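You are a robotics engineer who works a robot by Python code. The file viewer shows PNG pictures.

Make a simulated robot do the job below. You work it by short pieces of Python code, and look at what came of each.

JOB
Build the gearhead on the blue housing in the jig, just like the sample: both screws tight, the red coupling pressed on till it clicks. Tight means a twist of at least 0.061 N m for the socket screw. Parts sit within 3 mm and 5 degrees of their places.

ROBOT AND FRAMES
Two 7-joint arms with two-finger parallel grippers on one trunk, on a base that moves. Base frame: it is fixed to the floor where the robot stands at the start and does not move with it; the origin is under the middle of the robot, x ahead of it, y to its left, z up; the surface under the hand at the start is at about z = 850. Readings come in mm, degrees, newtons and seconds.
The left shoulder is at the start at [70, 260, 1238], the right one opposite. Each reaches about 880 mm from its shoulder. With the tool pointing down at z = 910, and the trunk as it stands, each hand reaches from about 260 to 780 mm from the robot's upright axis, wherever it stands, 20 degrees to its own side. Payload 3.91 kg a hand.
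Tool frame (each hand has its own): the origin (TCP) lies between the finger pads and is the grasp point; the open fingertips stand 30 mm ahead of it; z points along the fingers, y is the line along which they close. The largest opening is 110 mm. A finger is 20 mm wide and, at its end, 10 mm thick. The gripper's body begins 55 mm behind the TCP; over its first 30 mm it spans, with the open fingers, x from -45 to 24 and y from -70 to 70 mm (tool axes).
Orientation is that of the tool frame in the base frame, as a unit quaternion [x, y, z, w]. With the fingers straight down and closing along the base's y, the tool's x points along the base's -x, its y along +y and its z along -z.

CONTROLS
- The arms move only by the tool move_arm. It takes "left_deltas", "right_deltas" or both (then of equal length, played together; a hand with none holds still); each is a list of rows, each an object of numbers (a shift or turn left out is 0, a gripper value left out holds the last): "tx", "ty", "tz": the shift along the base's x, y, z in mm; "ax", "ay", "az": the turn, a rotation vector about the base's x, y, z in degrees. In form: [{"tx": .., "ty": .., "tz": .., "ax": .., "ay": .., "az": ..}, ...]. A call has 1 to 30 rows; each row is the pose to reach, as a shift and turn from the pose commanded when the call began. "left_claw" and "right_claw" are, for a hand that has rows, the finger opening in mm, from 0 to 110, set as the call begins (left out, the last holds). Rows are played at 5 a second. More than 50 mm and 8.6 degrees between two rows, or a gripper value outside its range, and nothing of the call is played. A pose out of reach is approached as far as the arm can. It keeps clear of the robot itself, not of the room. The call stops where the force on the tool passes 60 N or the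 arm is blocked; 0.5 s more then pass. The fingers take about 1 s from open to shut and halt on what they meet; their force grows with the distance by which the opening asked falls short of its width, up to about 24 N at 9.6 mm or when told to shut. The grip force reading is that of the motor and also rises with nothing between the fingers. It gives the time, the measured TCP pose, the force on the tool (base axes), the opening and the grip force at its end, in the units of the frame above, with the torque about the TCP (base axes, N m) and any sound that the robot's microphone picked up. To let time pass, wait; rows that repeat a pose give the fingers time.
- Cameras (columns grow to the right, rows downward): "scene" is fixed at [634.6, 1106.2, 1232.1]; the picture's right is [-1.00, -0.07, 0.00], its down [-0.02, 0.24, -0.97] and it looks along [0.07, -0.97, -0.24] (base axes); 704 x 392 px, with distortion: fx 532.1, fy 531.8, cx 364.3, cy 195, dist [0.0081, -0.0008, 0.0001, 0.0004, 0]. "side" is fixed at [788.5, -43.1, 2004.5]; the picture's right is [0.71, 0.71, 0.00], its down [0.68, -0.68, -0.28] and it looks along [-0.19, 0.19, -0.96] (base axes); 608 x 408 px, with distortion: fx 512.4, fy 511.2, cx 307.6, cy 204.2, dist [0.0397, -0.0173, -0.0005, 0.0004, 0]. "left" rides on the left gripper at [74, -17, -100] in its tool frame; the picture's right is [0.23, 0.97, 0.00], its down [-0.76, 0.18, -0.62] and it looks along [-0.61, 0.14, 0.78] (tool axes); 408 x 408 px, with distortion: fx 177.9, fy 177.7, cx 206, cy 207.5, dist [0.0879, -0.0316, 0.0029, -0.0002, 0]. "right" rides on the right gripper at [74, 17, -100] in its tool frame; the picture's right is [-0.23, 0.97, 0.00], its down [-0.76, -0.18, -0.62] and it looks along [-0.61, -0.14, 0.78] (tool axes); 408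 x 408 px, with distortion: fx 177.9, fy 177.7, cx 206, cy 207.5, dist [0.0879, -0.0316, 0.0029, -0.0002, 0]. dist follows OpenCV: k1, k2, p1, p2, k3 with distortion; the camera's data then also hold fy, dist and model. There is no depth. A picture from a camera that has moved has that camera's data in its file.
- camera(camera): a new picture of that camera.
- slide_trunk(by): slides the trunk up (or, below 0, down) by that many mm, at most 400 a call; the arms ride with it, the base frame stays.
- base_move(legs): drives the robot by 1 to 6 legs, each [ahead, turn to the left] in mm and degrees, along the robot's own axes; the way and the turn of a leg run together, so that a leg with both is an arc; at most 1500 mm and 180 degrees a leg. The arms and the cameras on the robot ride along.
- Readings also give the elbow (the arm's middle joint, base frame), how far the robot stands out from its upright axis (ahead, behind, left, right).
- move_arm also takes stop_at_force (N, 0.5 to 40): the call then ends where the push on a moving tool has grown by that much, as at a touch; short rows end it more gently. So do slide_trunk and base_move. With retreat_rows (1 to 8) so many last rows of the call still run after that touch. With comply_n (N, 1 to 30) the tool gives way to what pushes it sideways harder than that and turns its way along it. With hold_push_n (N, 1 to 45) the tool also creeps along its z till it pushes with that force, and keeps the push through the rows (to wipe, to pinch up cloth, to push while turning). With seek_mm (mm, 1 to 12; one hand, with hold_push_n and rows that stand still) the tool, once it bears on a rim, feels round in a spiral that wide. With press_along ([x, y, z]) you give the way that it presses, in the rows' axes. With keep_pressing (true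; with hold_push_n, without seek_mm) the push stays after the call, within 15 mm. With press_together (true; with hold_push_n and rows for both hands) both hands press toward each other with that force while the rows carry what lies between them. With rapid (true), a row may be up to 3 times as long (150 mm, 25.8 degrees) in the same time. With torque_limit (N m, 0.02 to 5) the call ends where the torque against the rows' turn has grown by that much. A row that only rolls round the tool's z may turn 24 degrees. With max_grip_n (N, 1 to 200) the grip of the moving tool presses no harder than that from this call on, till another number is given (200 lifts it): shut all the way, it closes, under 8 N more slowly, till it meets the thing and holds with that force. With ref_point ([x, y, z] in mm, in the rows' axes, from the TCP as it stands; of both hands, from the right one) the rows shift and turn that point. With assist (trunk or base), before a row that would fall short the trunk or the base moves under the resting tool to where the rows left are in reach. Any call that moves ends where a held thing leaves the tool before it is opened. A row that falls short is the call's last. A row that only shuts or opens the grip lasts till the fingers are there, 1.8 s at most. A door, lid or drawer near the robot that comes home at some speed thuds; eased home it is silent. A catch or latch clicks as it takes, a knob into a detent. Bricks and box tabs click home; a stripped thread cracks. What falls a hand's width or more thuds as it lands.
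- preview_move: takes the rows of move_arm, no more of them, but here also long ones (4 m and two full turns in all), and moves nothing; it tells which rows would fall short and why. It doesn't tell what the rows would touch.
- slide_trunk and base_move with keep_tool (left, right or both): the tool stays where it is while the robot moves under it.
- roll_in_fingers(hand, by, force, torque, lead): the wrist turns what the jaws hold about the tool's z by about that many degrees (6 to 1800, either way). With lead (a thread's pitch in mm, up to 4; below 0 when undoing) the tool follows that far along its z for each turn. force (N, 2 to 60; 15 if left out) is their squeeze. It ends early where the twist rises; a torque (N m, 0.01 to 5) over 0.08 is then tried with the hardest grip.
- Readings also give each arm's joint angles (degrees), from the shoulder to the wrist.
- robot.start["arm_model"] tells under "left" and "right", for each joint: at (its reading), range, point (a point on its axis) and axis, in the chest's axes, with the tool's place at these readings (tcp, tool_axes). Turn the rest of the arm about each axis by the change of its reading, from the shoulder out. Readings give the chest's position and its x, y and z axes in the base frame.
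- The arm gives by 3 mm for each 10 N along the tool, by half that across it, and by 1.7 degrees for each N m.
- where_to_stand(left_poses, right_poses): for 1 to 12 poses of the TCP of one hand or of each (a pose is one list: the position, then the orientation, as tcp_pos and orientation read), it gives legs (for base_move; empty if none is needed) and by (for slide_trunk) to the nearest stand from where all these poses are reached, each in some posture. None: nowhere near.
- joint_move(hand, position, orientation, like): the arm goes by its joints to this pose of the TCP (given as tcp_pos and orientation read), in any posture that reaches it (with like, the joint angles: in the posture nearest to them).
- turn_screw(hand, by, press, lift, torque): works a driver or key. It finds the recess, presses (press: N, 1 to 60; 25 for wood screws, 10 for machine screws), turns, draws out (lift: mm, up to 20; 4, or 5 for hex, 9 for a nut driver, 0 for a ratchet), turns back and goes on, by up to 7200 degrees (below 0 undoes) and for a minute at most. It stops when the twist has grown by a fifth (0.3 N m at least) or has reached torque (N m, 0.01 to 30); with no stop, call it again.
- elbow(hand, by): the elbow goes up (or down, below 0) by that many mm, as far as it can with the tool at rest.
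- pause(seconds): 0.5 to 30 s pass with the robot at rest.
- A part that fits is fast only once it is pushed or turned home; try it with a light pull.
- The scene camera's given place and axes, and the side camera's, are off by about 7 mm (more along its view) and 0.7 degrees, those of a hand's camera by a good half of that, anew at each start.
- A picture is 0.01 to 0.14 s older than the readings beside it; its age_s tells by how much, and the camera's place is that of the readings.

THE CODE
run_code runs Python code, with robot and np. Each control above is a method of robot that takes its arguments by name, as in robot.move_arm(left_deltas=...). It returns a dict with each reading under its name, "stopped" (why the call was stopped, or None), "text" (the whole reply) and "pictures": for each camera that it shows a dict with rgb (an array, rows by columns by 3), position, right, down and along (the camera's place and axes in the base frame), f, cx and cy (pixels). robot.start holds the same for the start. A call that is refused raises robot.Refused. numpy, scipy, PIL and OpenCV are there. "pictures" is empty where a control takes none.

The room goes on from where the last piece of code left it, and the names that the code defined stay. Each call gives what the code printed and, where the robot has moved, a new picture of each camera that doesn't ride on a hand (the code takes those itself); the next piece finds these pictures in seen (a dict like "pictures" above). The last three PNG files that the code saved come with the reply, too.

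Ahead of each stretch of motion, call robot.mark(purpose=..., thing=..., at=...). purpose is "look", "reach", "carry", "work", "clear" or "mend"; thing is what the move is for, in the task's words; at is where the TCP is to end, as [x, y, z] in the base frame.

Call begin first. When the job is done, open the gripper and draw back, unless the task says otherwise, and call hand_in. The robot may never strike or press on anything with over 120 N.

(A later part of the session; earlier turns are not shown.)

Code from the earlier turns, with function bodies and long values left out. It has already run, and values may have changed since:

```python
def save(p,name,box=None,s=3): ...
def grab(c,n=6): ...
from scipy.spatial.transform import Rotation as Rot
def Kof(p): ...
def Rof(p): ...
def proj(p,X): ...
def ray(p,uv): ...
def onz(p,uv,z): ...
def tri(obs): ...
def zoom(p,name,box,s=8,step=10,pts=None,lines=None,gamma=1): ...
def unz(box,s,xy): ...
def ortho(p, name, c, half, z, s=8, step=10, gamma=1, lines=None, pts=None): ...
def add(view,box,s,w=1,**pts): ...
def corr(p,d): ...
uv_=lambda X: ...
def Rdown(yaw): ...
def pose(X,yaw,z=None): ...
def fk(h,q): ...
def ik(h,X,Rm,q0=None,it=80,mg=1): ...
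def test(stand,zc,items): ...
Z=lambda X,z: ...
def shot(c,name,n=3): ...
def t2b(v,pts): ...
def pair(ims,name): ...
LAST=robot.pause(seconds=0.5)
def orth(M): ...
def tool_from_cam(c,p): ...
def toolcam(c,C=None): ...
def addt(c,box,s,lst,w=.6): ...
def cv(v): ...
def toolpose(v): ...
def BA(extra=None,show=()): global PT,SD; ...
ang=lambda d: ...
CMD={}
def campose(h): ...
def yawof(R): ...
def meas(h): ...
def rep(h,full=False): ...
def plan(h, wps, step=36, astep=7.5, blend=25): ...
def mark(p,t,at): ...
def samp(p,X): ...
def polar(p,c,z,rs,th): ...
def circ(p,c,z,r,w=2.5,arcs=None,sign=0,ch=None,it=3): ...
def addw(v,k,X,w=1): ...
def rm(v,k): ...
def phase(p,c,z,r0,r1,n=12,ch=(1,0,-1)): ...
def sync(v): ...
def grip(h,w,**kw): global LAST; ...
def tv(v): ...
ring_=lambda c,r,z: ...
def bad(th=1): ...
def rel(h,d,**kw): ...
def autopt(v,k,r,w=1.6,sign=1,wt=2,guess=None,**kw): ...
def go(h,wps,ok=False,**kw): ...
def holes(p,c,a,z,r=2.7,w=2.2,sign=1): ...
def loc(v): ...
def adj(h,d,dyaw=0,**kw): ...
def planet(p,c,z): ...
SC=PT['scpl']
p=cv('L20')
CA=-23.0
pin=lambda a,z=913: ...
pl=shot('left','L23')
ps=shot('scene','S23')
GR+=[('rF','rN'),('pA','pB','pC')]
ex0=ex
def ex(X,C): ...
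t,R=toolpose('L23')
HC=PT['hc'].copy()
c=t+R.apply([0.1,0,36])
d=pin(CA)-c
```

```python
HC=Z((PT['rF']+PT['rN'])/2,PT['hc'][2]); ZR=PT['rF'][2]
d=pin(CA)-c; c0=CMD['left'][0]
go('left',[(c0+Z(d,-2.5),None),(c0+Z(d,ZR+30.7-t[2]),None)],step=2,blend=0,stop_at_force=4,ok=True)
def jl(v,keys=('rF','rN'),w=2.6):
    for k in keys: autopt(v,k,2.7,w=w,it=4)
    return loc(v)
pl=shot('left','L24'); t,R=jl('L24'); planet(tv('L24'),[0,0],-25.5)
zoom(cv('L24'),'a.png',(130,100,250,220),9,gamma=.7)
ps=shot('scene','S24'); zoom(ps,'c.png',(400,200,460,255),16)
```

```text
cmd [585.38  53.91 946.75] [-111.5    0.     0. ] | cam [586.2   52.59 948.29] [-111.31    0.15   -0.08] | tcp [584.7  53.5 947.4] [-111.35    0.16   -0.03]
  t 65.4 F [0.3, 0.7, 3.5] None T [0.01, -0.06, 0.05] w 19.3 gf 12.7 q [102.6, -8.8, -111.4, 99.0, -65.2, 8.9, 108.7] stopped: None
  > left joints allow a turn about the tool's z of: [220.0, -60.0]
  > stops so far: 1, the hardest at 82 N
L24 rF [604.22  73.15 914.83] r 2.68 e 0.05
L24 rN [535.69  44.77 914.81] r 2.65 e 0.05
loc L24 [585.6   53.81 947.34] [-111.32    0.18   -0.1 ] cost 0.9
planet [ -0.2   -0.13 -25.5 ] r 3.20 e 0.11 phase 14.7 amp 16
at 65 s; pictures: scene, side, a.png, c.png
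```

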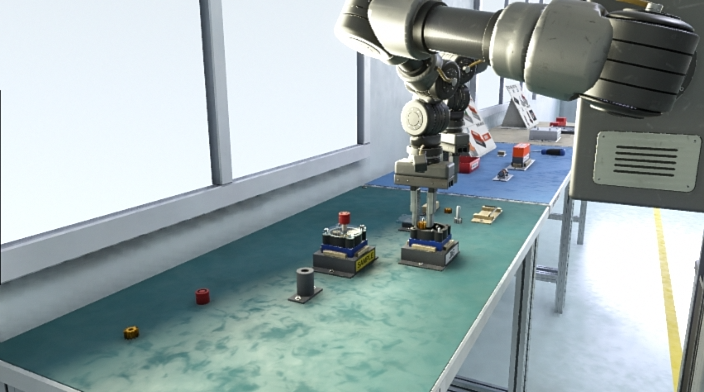

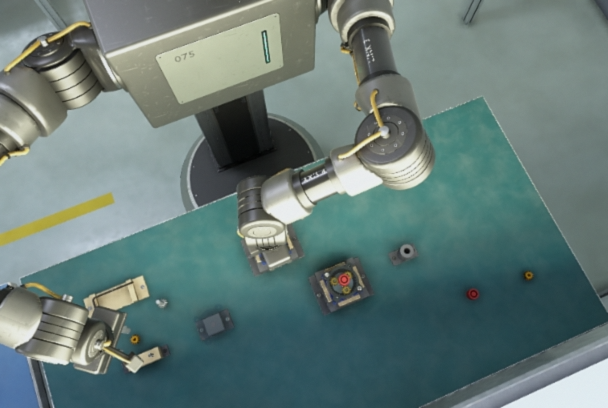

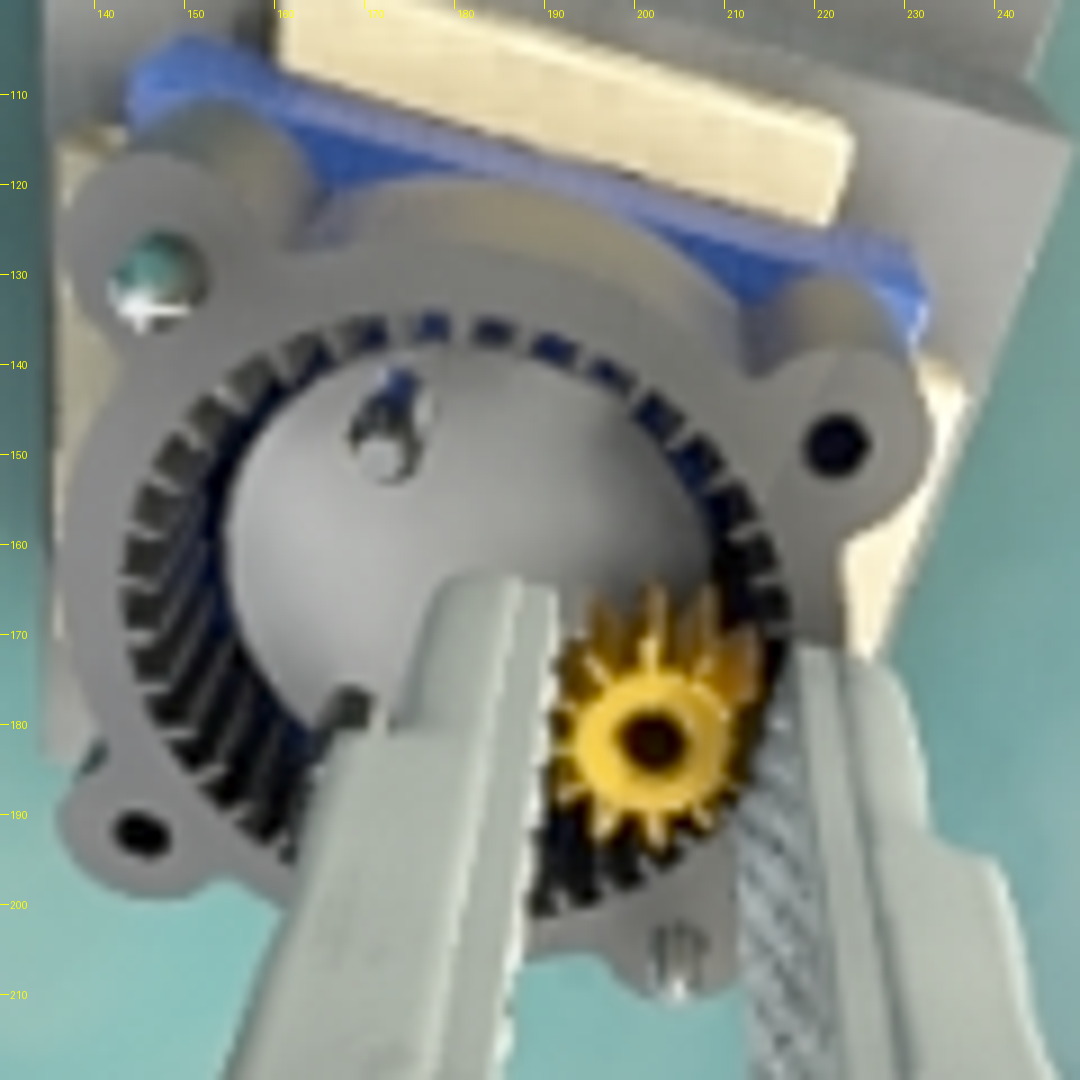

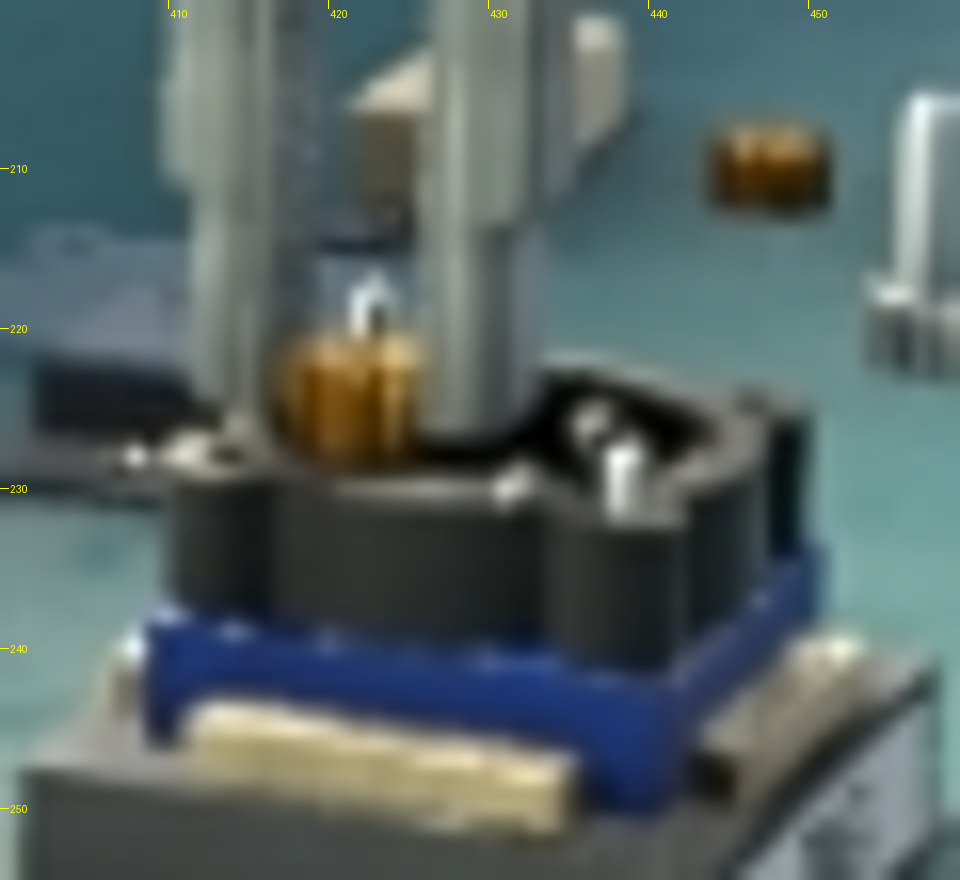

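```python
mark('clear','planet gear',pin(CA,975))
rel('left',[0,0,25],claw=30,pre=2,step=20)
pl=shot('left','L25'); t,R=jl('L25')
zoom(cv('L25'),'a.png',(130,100,250,220),9,gamma=.7,pts=proj(cv('L25'),[pin(CA+a,912.5) for a in(0,120,240)]))
ps=shot('scene','S25'); zoom(ps,'c.png',(400,200,460,255),16)
```

```text
cmd [585.38  53.91 971.75] [-111.5    0.     0. ] | cam [584.99  53.91 969.76] [-111.31    0.08   -0.12] | tcp [585.8  54.8 971.7] [-111.35    0.16   -0.03]
  t 67.3 F [0.9, 0.9, -0.9] None T [0.02, -0.02, 0.03] w 30.1 gf 0.1 q [105.0, -8.1, -109.2, 100.0, -66.6, 11.1, 109.2] stopped: None
  > left joints allow a turn about the tool's z of: [230.0, -60.0]
  > stops so far: 1, the hardest at 82 N
L25 rF [602.74  74.88 914.83] r 2.65 e 0.05
L25 rN [534.99  46.72 914.81] r 2.61 e 0.05
loc L25 [585.74  53.96 970.22] [-111.34    0.09   -0.1 ] cost 0.5
at 67 s; pictures: scene, side, a.png, c.png
```

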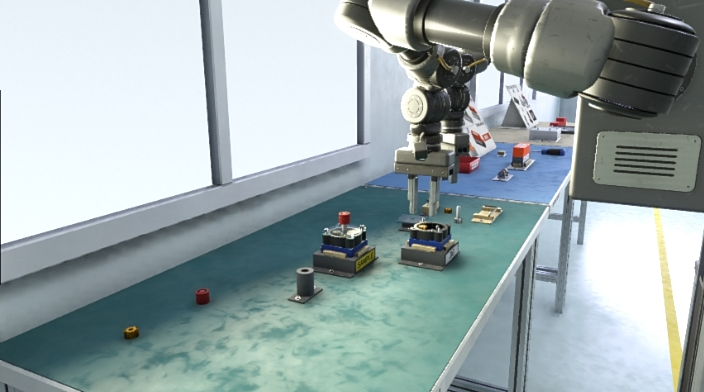

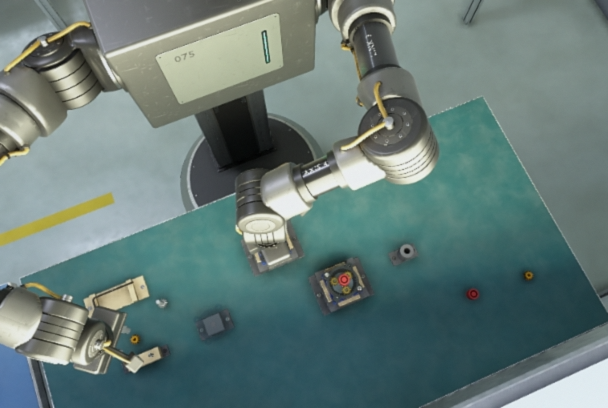

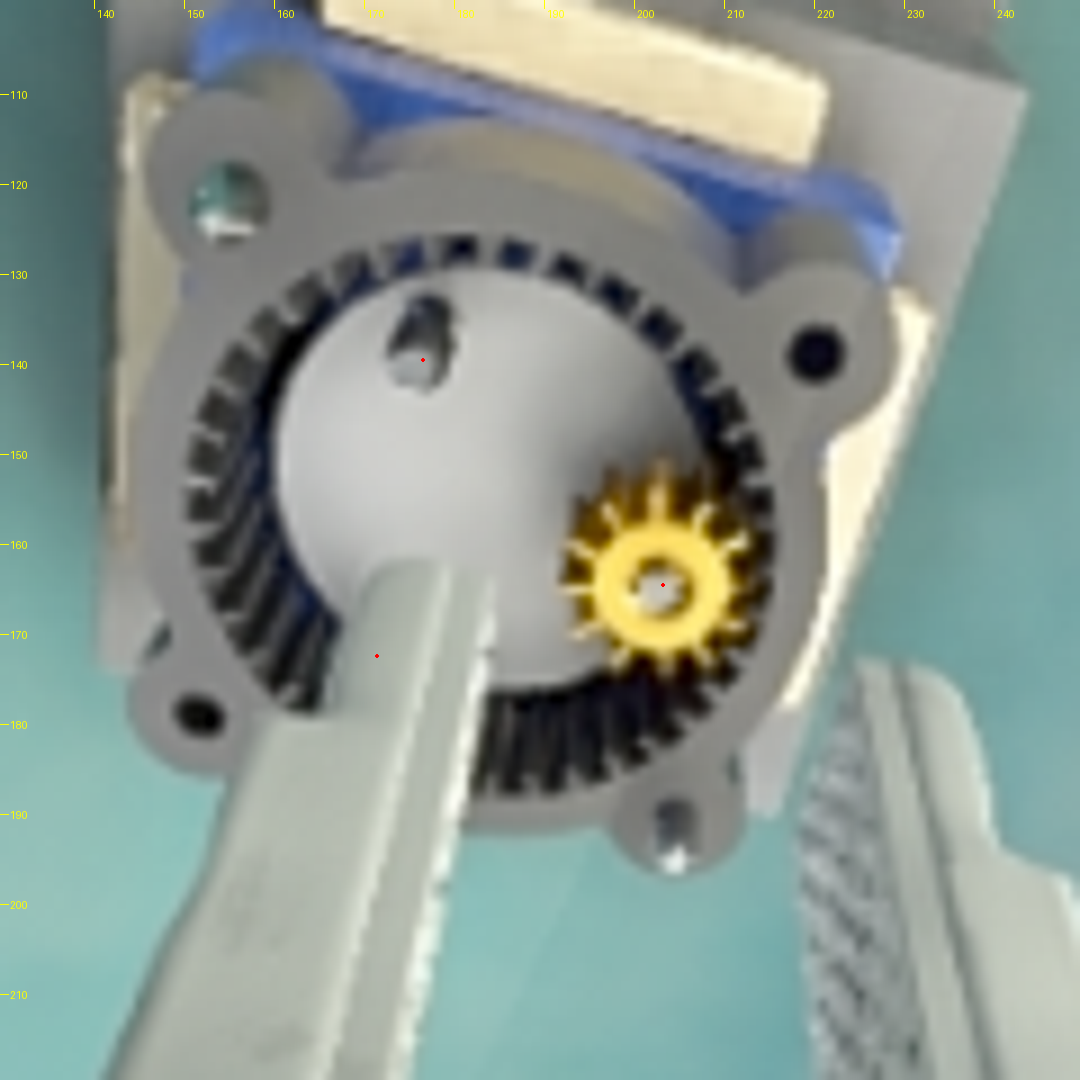

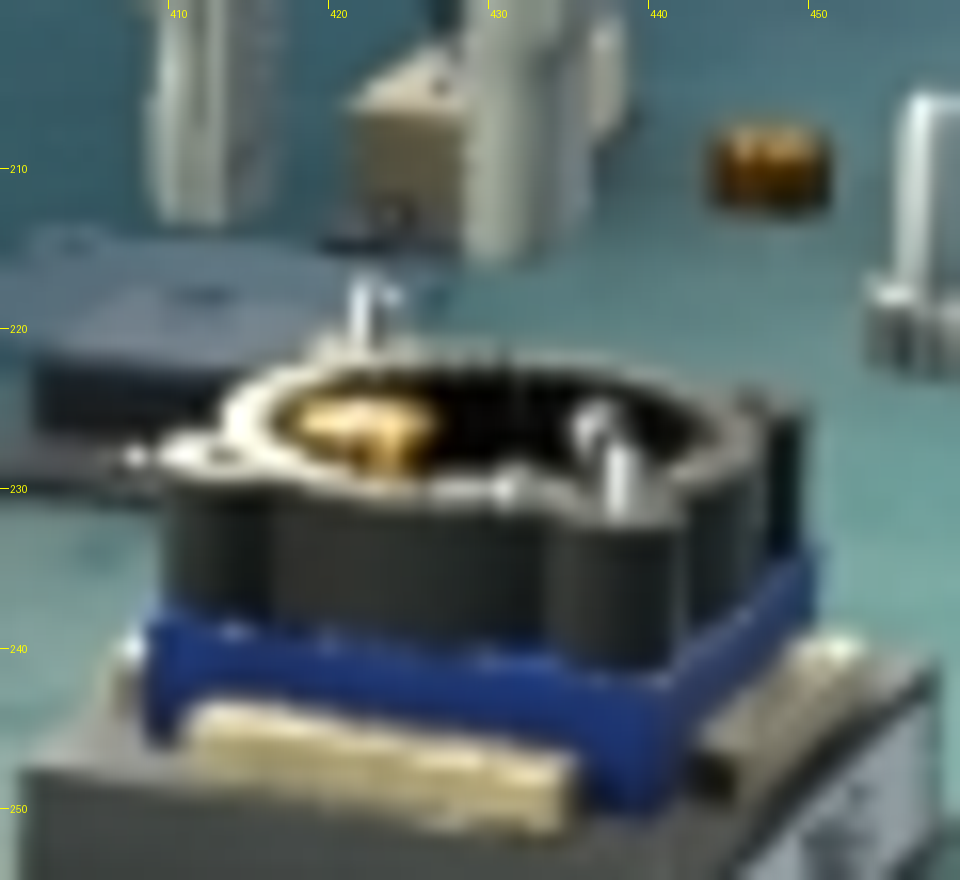

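```python
def ikb(h,X,yaw,dz=0,q0=None):
    B=np.array(LAST['chest position'])+[0,0,dz]; Rb=Rot.from_matrix(orth(np.array(LAST['chest axes']).T))
    q,e=ik(h,Rb.inv().apply(np.array(X)-B),(Rb.inv()*(yaw if isinstance(yaw,Rot) else Rdown(yaw))).as_matrix(),LAST[h+'_joint angles'] if q0 is None else q0,it=200); return np.round(q),round(e,1)
print(PT['p2'])
for dz in(0,-50):
    for z in(885,920,960): print(dz,z,ikb('left',Z(PT['p2'],z),-90,dz))
print(phase(cv('L1'),circ(cv('L1'),PT['p2'],859.4,3.3,2.5,sign=1)[0],859.4,8.5,10))
rows,end=plan('left',[([700,190,995],-105),([990,395,945],-92),(Z(PT['p2'],915),-90),(Z(PT['p2'],885),-90)],blend=22); print(robot.preview_move(left_deltas=rows)['text'])
```

```text
[1021.15  417.53  859.3 ]
0 885 (array([  84.,   16., -147.,   14.,  -57.,   53.,   41.]), np.float64(9.2))
0 920 (array([  87.,   16., -147.,   16.,  -62.,   53.,   38.]), np.float64(6.8))
0 960 (array([  92.,   17., -147.,   19.,  -66.,   53.,   36.]), np.float64(6.5))
-50 885 (array([  89.,   17., -147.,   17.,  -63.,   53.,   37.]), np.float64(6.5))
-50 920 (array([  93.,   17., -147.,   19.,  -67.,   53.,   35.]), np.float64(6.8))
-50 960 (array([  98.,   17., -147.,   21.,  -72.,   53.,   32.]), np.float64(9.5))
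(np.float64(-4.5276271534917365), np.float64(0.0800910593182519))
left hand would fall short: row 18, 19 (row 18: joint 3 at its end (1 is at the shoulder); short by 15.0 mm and 0.0 degrees; another posture of the arm reaches the last pose; with assist the robot looks for a place from which the rows are in reach)
at 67 s; pictures: scene, side
```

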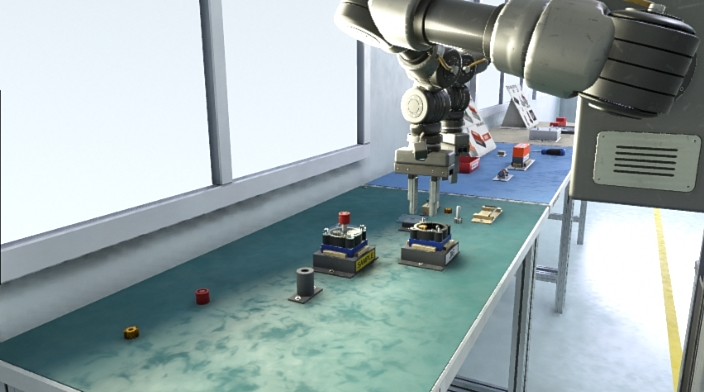

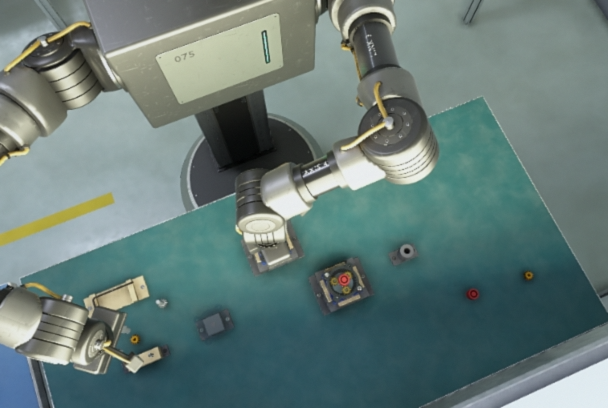

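```python
u0,v0=uv_(np.array(LAST['chest position'])); print(u0,v0)
items=[('left','p2',Z(PT['p2'],885),-90),('left','p2hi',Z(PT['p2'],940),-90),('left','cpl',Z(PT['cpl'],885),-112),('left','pinB',pin(97,945),-82),('left','pinBhi',pin(97,990),-82),
('right','pinC',pin(217,945),-112),('right','jig',Z(PT['hc'],950),-112),('right','tF',Z(PT['tF'],990),-112),('right','tFhi',Z(PT['tF'],1050),-112),('right','scr',Z(PT['s1'],915),-112),('right','sun',Z(PT['sun'],910),-112),('right','key',Z(PT['kL'],890),-112),('right','cov',Z(PT['cov'],895),-112)]
test((u0,v0,-31.5),1238,items)
test((u0+40,v0,-22.5),1238,items)
```

```text
97.45959721789637 318.0360465578161
stand (np.float64(97.45959721789637), np.float64(318.0360465578161), -31.5) [ 211.3  256.9 1238. ]
   left p2 -90 err 0 [  94.   37. -143.   45.  -52.   36.   50.] elbow [384. 473.  -2.]
   left p2hi -90 err 0 [ 101.   38. -143.   49.  -58.   36.   48.] elbow [377. 480.  37.]
   left cpl -112 err 0 [  98.   32. -138.   65.  -52.   24.   47.] elbow [401. 444.  26.]
   left pinB -82 err 0 [ 101.    2. -111.  116.  -67.    2.  152.] elbow [444. 245.  64.]
   left pinBhi -82 err 0 [ 107.    3. -107.  118.  -68.    7.  153.] elbow [436. 252. 101.]
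   right pinC -112 err 0 [  96.   -2. -103.  109.  -76.    1.  -80.] elbow [ 446. -220.   30.]
   right jig -112 err 0 [  96.   -4. -102.  105.  -76.    3.  -81.] elbow [ 444. -206.   34.]
   right tF -112 err 0 [ 101.   -7. -100.   97.  -77.    9.  -85.] elbow [ 436. -183.   64.]
   right tFhi -112 err 0 [107.  -6. -96.  98. -80.  16. -85.] elbow [ 426. -188.  109.]
   right scr -112 err 0 [  93.   34. -110.   81.  -73.    5. -142.] elbow [ 399. -449.    9.]
   right sun -112 err 0 [  91.   35. -106.  112.  -75.   -4. -114.] elbow [ 395. -456.   -0.]
   right key -112 err 0 [  88.   46. -106.  124.  -76.  -11. -113.] elbow [ 352. -513.  -20.]
   right cov -112 err 0 [  90.   17. -107.   88.  -73.    1. -118.] elbow [ 441. -340.   -7.]
stand (np.float64(137.45959721789637), np.float64(318.0360465578161), -22.5) [ 248.28  241.66 1238.  ]
   left p2 -90 err 0 [  94.   28. -141.   48.  -52.   34.   52.] elbow [414. 420.   3.]
   left p2hi -90 err 0 [ 101.   29. -141.   52.  -57.   35.   51.] elbow [408. 427.  42.]
   left cpl -112 err 0 [  98.   22. -136.   66.  -52.   23.   49.] elbow [428. 383.  27.]
   left pinB -82 err 0 [ 101.   -9. -109.  114.  -67.    2.  151.] elbow [434. 174.  64.]
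   left pinBhi -82 err 0 [ 107.   -7. -105.  116.  -67.    8.  153.] elbow [427. 181. 103.]
   right pinC -112 err 0 [  95.    6. -103.  126.  -77.   -3.  -61.] elbow [ 448. -268.   28.]
   right jig -112 err 0 [  96.    4. -102.  123.  -77.   -1.  -62.] elbow [ 448. -257.   33.]
   right tF -112 err 0 [101.   2. -99. 116. -78.   6. -67.] elbow [ 443. -244.   65.]
   right tFhi -112 err 0 [107.   3. -94. 117. -79.  14. -66.] elbow [ 433. -251.  112.]
   right scr -112 err 0 [  94.   54. -109.  103.  -74.   -1. -133.] elbow [ 314. -550.    8.]
   right sun -112 err 0 [  90.   51. -105.  130.  -78.  -10. -102.] elbow [ 332. -534.   -9.]
   right key -112 err 0 [ 109.   52. -146.  139.  -53.  -20. -106.] elbow [ 313. -546.   58.]
   right cov -112 err 0 [  90.   32. -106.  109.  -74.   -6. -104.] elbow [ 405. -437.  -11.]
at 67 s; pictures: none, as the robot has not moved
```

```python
mark('reach','planet gear',Z(PT['p2'],885))
LAST=robot.base_move(legs=[[0,-9]],keep_tool='both'); rep('left',True); rep('right')
assert not LAST['stopped']
def resync(h):
    t,R,t2,R2=meas(h); CMD[h]=[(t+t2)/2,Rot.from_rotvec((R2*R.inv()).as_rotvec()*.3)*R]
resync('left'); resync('right')
go('left',[([700,190,995],-105),([995,398,955],-92),(Z(PT['p2'],925),-90)],blend=25,claw=32)
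rel('left',[0,0,-15],step=6,stop_at_force=8)
pl=shot('left','L26'); zoom(pl,'a.png',(130,120,280,240),8,pts=proj(pl,[PT[k] for k in('p2','cpl')]))
X,ph=planet(pl,PT['p2'],PT['p2'][2]); t,R=toolpose('L26'); print(X-t)
```

```text
cmd [585.38  53.91 971.75] [-111.5    0.     0. ] | cam [585.01  53.38 971.66] [-111.98   -0.18    0.1 ] | tcp [584.7  53.7 972.2] [-111.92   -0.06    0.09]
  t 69.7 F [-0.4, 1.3, 0.4] None T [-0.02, 0.01, 0.01] w 30.1 gf 0.0 q [105.0, 1.8, -110.0, 110.3, -66.6, 7.4, 117.1] stopped: None
  > time: 69.7
  > left_tcp_pos: [584.7, 53.7, 972.2]
  > left_orientation: [0.829, 0.56, 0.0, 0.001]
  > left_ft_force: [-0.4, 1.3, 0.4]
  > left_wrist_torque: [-0.02, 0.01, 0.01]
  > left_grip_width: 30.1
  > left_gripper_force: 0.0
  > left_joint angles: [105.0, 1.8, -110.0, 110.3, -66.6, 7.4, 117.1]
  > left_elbow: [713.3, 233.7, 1326.6]
  > right_tcp_pos: [501.1, -293.5, 965.7]
  > right_orientation: [0.966, 0.257, 0.0, -0.002]
  > right_ft_force: [0.0, -0.2, 0.7]
  > right_wrist_torque: [0.02, 0.04, 0.03]
  > right_grip_width: 31.9
  > right_gripper_force: 0.0
  > right_joint angles: [107.1, 37.1, -122.1, 98.4, -66.7, 10.6, -92.1]
  > right_elbow: [283.0, -339.4, 1316.6]
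  > trunk travel left (down, up): [-748.0, 192.0]
  > robot x, y, heading: [207.5, 258.9, -31.9]
  > stands out: [614.0, 284.0, 326.0, 550.0]
  > chest position: [209.3, 257.4, 1237.3]
  > chest axes: [[0.8502, -0.5264, 0.0], [0.5264, 0.8502, 0.0004], [-0.0002, -0.0003, 1.0]]
  > stops so far: 1, the hardest at 82 N
cmd [ 505.37 -289.27  965.  ] [-150.    0.    0.] | cam [ 503.39 -293.31  965.55] [-150.15    0.08   -0.19] | tcp [ 501.1 -293.5  965.7] [-150.2     0.06   -0.22]
  t 69.7 F [0.0, -0.2, 0.7] None T [0.02, 0.04, 0.03] w 31.9 gf 0.0 q [107.1, 37.1, -122.1, 98.4, -66.7, 10.6, -92.1] stopped: None
  > stops so far: 1, the hardest at 82 N
cmd [1021.15  417.53  925.  ] [-90.   0.   0.] | cam [1021.27  417.68  926.39] [-90.33  -0.18   0.2 ] | tcp [1020.4  417.   926.7] [-90.16  -0.16   0.16]
  t 73.7 F [-0.3, -0.3, 0.6] None T [0.03, 0.03, -0.03] w 33.2 gf 0.0 q [96.4, 39.1, -132.9, 43.4, -64.4, 30.9, 41.1] stopped: None
  > left joints allow a turn about the tool's z of: [220.0, -160.0]
  > stops so far: 1, the hardest at 82 N
cmd [1021.15  417.53  910.  ] [-90.   0.   0.] | cam [1022.64  417.12  909.51] [-90.1   -0.26   0.24] | tcp [1022.8  418.7  908.8] [-90.16  -0.16   0.32]
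  t 75.1 F [0.0, 0.2, -0.8] None T [-0.03, 0.0, 0.03] w 33.2 gf 0.0 q [90.6, 38.2, -124.5, 36.3, -68.1, 27.1, 35.0] stopped: None
  > left joints allow a turn about the tool's z of: [220.0, -150.0]
  > stops so far: 1, the hardest at 82 N
planet [1021.76  418.33  859.3 ] r 3.48 e 0.10 phase -5.6 amp 9
[ -0.88   1.21 -50.2 ]
at 75 s; pictures: scene, side, a.png
```

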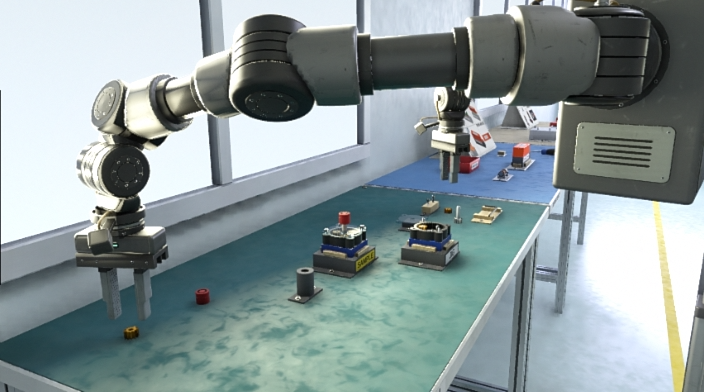

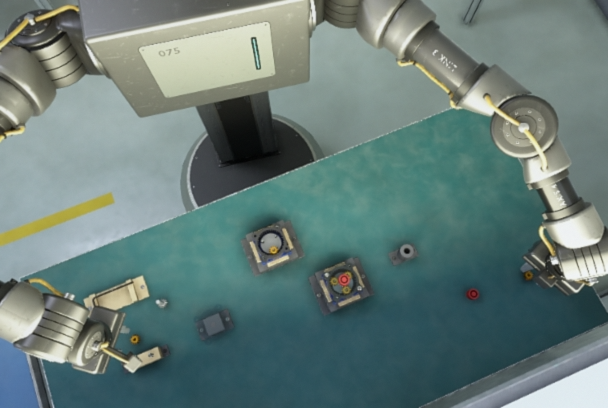

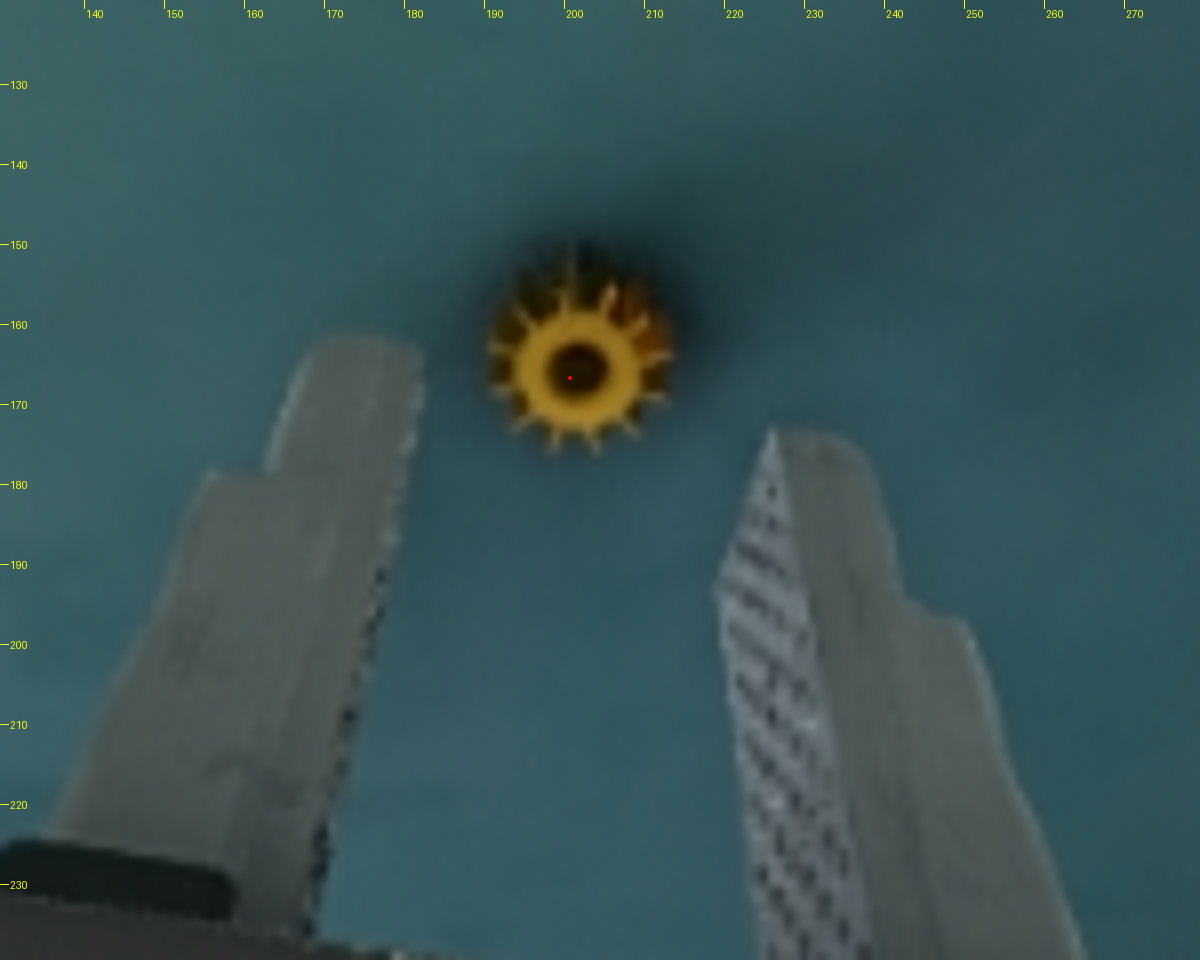

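```python
d=X-t
adj('left',[d[0],d[1],885.5-909.3],9.5,step=6,astep=3,stop_at_force=6)
pl=shot('left','L27'); X2,ph=planet(tv('L27'),[0,0],-26); assert np.linalg.norm(X2[:2])<3
grip('left',0); assert 17<LAST['left_grip_width']<22
pl=shot('left','L28'); X2,ph=planet(tv('L28'),[0,0],-26); zoom(pl,'b.png',(150,120,260,220),10,gamma=.7)
CA=-23.3
mark('carry','planet gear',pin(CA+120,946))
go('left',[([1015,412,940],None),([680,215,992],-81),(pin(CA+120,985),-81),(pin(CA+120,970),-81)],blend=22,step=34)
rel('left',[0,0,-13],step=5)
pl=shot('left','L29'); t,R=jl('L29'); pl=cv('L29')
zoom(pl,'a.png',(130,80,290,250),7,gamma=.8,pts=proj(pl,[PT[k] for k in('d1t','d2t','hk1','hk2','jp1','jp2','jb1','jb2','js','rF','rN')]+[pin(CA+a,913.9) for a in(0,120,240)]))
X2,ph=planet(tv('L29'),[0,0],-26)
```

```text
cmd [1020.27  418.74  886.2 ] [-80.5   0.    0. ] | cam [1019.89  418.48  885.75] [-80.49   0.03  -0.39] | tcp [1020.8  417.9  885.8] [-80.43   0.03  -0.32]
  t 76.6 F [0.1, -0.3, 0.5] None T [-0.02, 0.01, 0.02] w 33.2 gf 0.0 q [86.6, 36.4, -122.5, 31.3, -68.1, 27.6, 42.3] stopped: None
  > left joints allow a turn about the tool's z of: [230.0, -140.0]
  > stops so far: 1, the hardest at 82 N
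planet [ -0.49   2.06 -26.  ] r 3.75 e 0.12 phase 14.1 amp 13
cmd [1020.27  418.74  886.2 ] [-80.5   0.    0. ] | cam [1020.86  417.04  885.67] [-80.55   0.02  -0.02] | tcp [1020.5  418.   886.3] [-80.51   0.09  -0.07]
  t 77.7 F [-1.1, -0.1, 0.6] [0.06, 0.06, -0.02] T [-0.04, 0.0, -0.04] w 19.2 gf 14.0 q [86.8, 37.0, -121.5, 32.4, -68.2, 26.2, 42.4] stopped: None
  > left joints allow a turn about the tool's z of: [230.0, -140.0]
  > stops so far: 1, the hardest at 82 N
planet [ -1.02  -0.28 -26.  ] r 3.61 e 0.07 phase -14.6 amp 10
cmd [567.47  78.55 970.  ] [-81.   0.   0.] | cam [569.55  78.44 968.75] [-80.94  -0.08  -0.18] | tcp [569.8  79.2 968. ] [-80.99   0.01  -0.16]
  t 82.2 F [0.5, -0.2, -0.4] None T [0.02, 0.0, 0.01] w 19.0 gf 13.8 q [102.2, 3.7, -107.3, 116.6, -69.8, 3.8, 152.5] stopped: None
  > left joints allow a turn about the tool's z of: [330.0, -20.0]
  > stops so far: 1, the hardest at 82 N
cmd [567.47  78.55 957.  ] [-81.   0.   0.] | cam [568.08  77.91 957.41] [-80.91  -0.05  -0.17] | tcp [567.6  78.5 957.5] [-80.99   0.01  -0.16]
  t 83.5 F [0.0, 0.0, -0.7] None T [-0.04, -0.02, 0.01] w 19.0 gf 13.7 q [100.8, 3.3, -108.1, 116.1, -69.5, 2.3, 152.3] stopped: None
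  > left joints allow a turn about the tool's z of: [330.0, -20.0]
  > stops so far: 1, the hardest at 82 N
L29 rF [604.32  73.32 914.83] r 2.65 e 0.05
L29 rN [536.05  44.88 914.81] r 2.66 e 0.05
loc L29 [567.59  79.03 956.76] [-80.95  -0.01  -0.15] cost 0.8
planet [ -0.99  -0.14 -26.  ] r 3.62 e 0.07 phase -15.0 amp 16
at 84 s; pictures: scene, side, b.png, a.png
```

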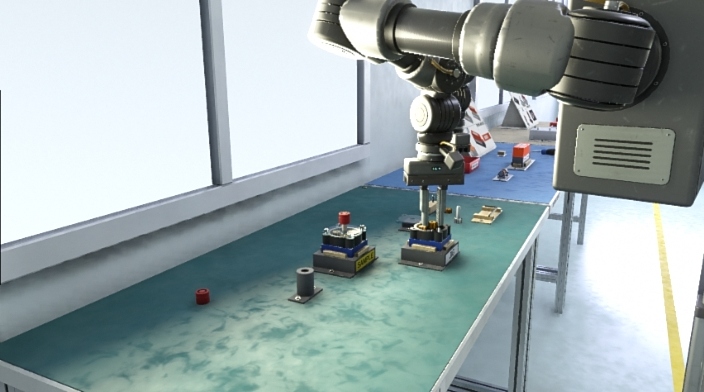

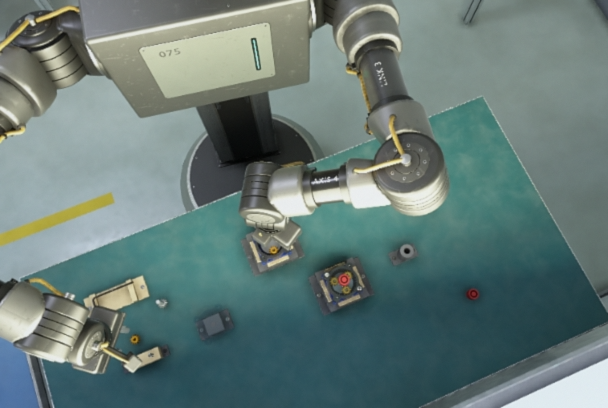

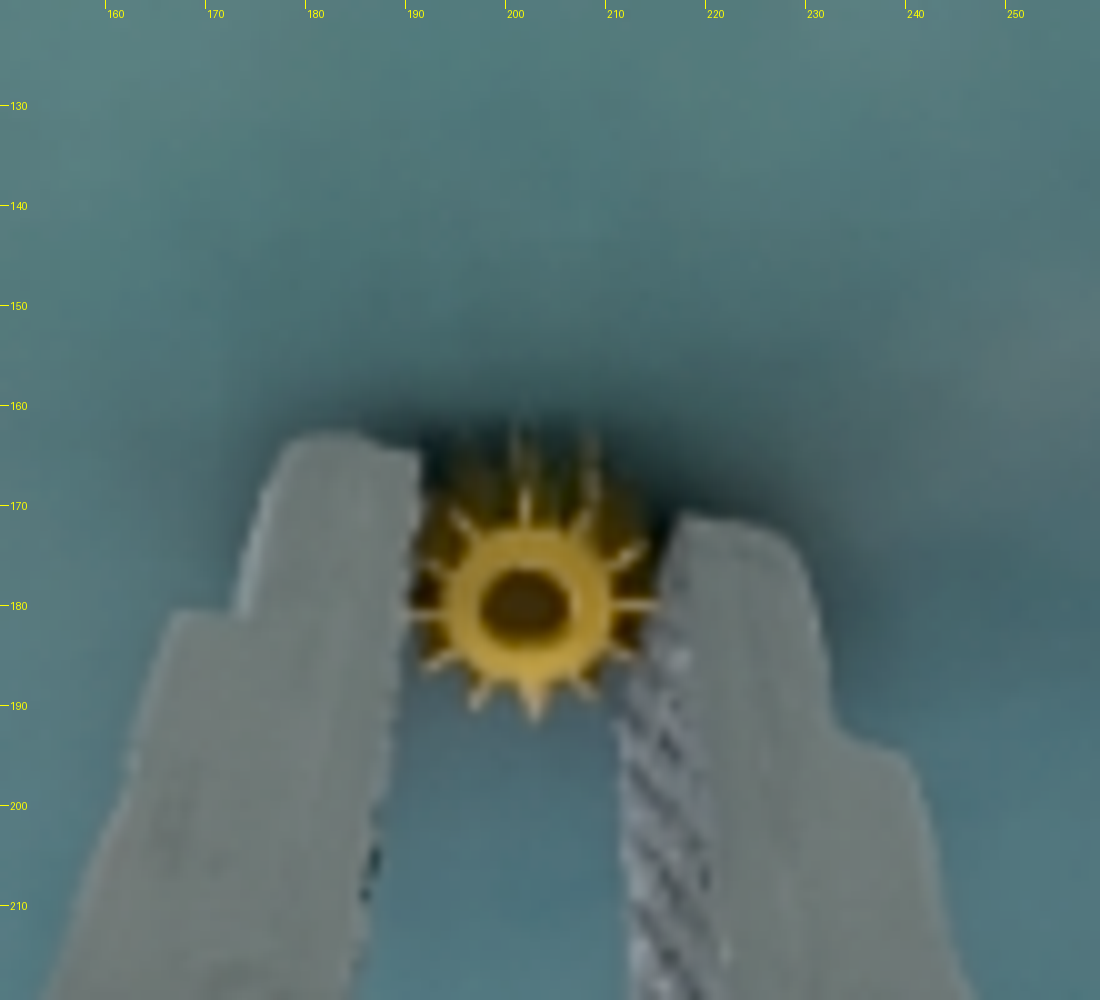

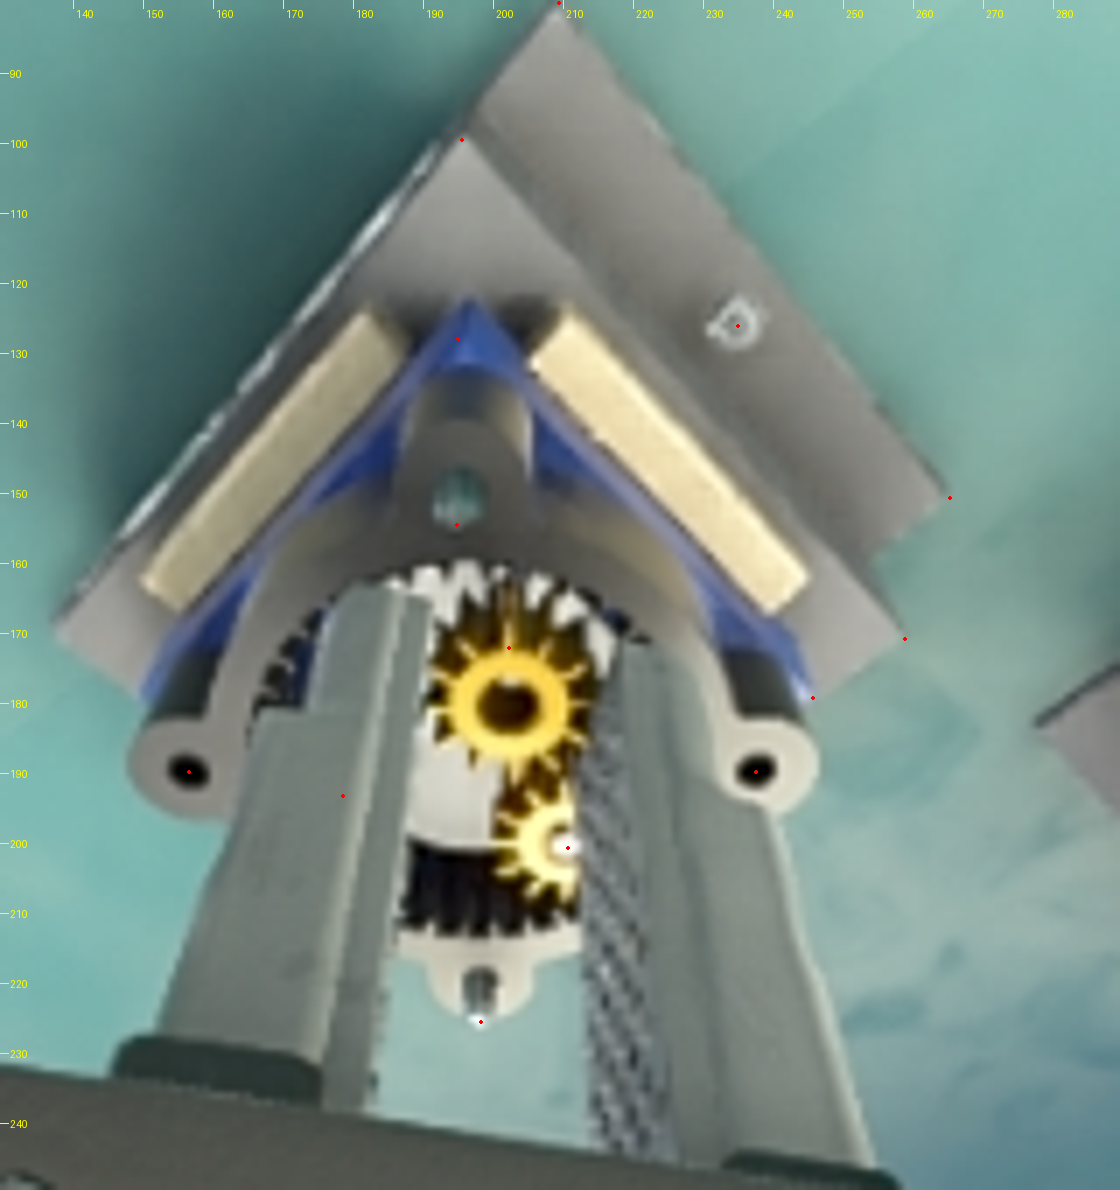

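```python
pB=onz(cv('L25'),unz((130,100),9,(417,369)),913.9); print(pB,pin(CA+120))
tg=(pB+pin(CA+120))/2
c=t+R.apply([0.75,-0.1,37]); d=tg-c; print(d); c0=CMD['left'][0]
go('left',[(c0+Z(d,-2.5),None),(c0+Z(d,946.0-t[2]),None)],step=2,blend=0,stop_at_force=4,ok=True)
pl=shot('left','L30'); t,R=jl('L30'); planet(tv('L30'),[0,0],-26)
zoom(cv('L30'),'a.png',(140,120,260,240),9,gamma=.7)
```

```text
[566.97  78.27 913.9 ] [567.47  78.55 913.  ]
[-0.05 -1.32 -6.31]
cmd [567.68  77.41 947.88] [-80.98   0.09  -0.13] | cam [568.64  76.82 948.05] [-80.98   0.09  -0.13] | tcp [567.2  77.7 947.8] [-81.08   0.09  -0.07]
  t 85.5 F [0.3, 1.0, 0.7] None T [0.02, -0.04, 0.01] w 19.0 gf 13.7 q [99.6, 2.9, -108.8, 115.3, -69.4, 1.2, 151.8] stopped: stopped in row 7 (left hand): the force on the tool changed by as much as was asked; the commanded pose now lies on the row's line, as far along as the tool got
  > left joints allow a turn about the tool's z of: [330.0, -20.0]
  > stops so far: 1, the hardest at 82 N
  > stopped in row 7 (left hand): the force on the tool changed by as much as was asked; the commanded pose now lies on the row's line, as far along as the tool got
L30 rF [605.16  73.65 914.83] r 2.66 e 0.06
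L30 rN [536.75  45.15 914.81] r 2.64 e 0.05
loc L30 [567.44  77.5  947.2 ] [-81.03   0.12  -0.12] cost 1.1
planet [ -1.02  -0.12 -26.  ] r 3.62 e 0.05 phase 14.9 amp 18
at 85 s; pictures: scene, side, a.png
```

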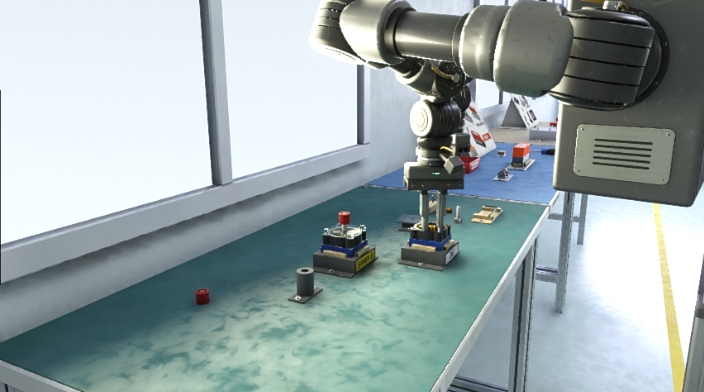

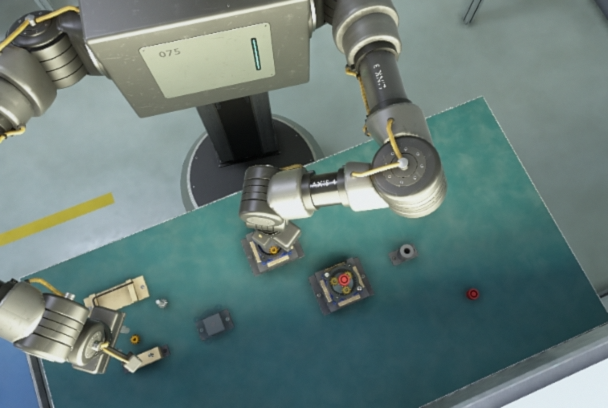

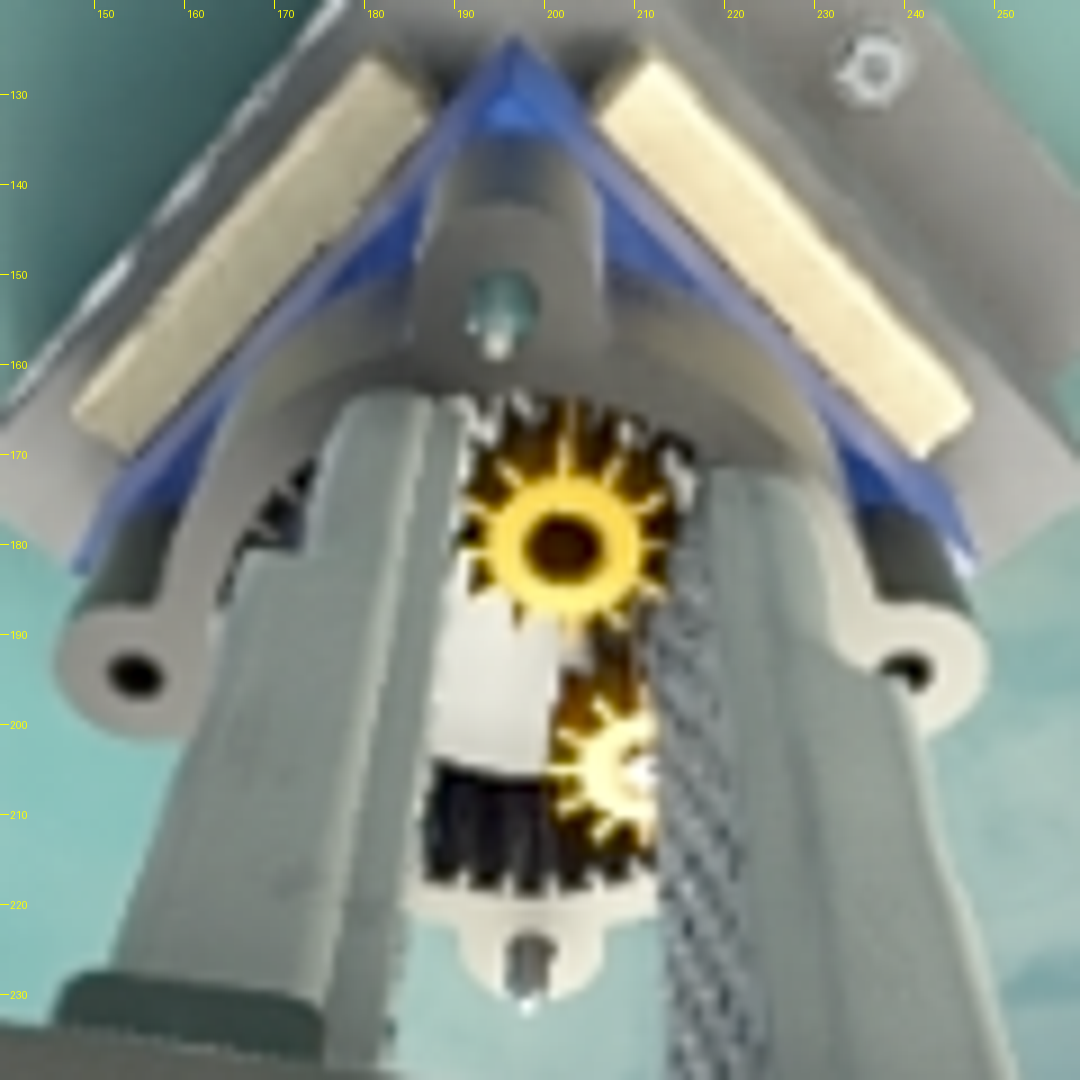

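```python
CMD['left'][1]=Rdown(-81)
mark('clear','planet gear',pin(CA+120,975))
rel('left',[0,0,27],claw=30,pre=2,step=20)
pl=shot('left','L31'); t,R=jl('L31')
zoom(cv('L31'),'a.png',(140,110,260,230),8,gamma=.7,pts=proj(cv('L31'),[pin(CA+a,913.9) for a in(0,120,240)]))
pr=shot('right','R31'); X,ph=planet(pr,PT['p3'],PT['p3'][2]); t,R=toolpose('R31'); print(X-t,PT['p3'])
pair([ortho(pr,None,X,14,X[2],22,gamma=.7),ortho(pr,None,PT['sun'],14,X[2]+1,22,gamma=.7)],'b.png')
```

```text
cmd [567.68  77.41 974.88] [-81.   0.   0.] | cam [567.86  75.65 975.87] [-80.87  -0.02  -0.21] | tcp [566.9  78.1 976.1] [-81.08   0.01  -0.16]
  t 87.1 F [0.1, -0.1, 0.5] None T [0.0, 0.02, 0.03] w 29.7 gf 0.1 q [102.6, 3.5, -106.1, 116.8, -70.6, 4.6, 153.0] stopped: None
  > left joints allow a turn about the tool's z of: [330.0, -20.0]
  > stops so far: 1, the hardest at 82 N
L31 rF [605.59  74.19 914.83] r 1.29 e 0.16
L31 rN [536.87  45.46 914.81] r 1.87 e 0.18
loc L31 [566.51  75.58 974.21] [-80.95   0.01  -0.21] cost 2.0
planet [ 503.02 -289.02  859.33] r 3.35 e 0.10 phase -8.6 amp 4
[  -0.69    4.15 -106.3 ] [ 502.92 -288.5   859.33]
at 87 s; pictures: scene, side, a.png, b.png
```

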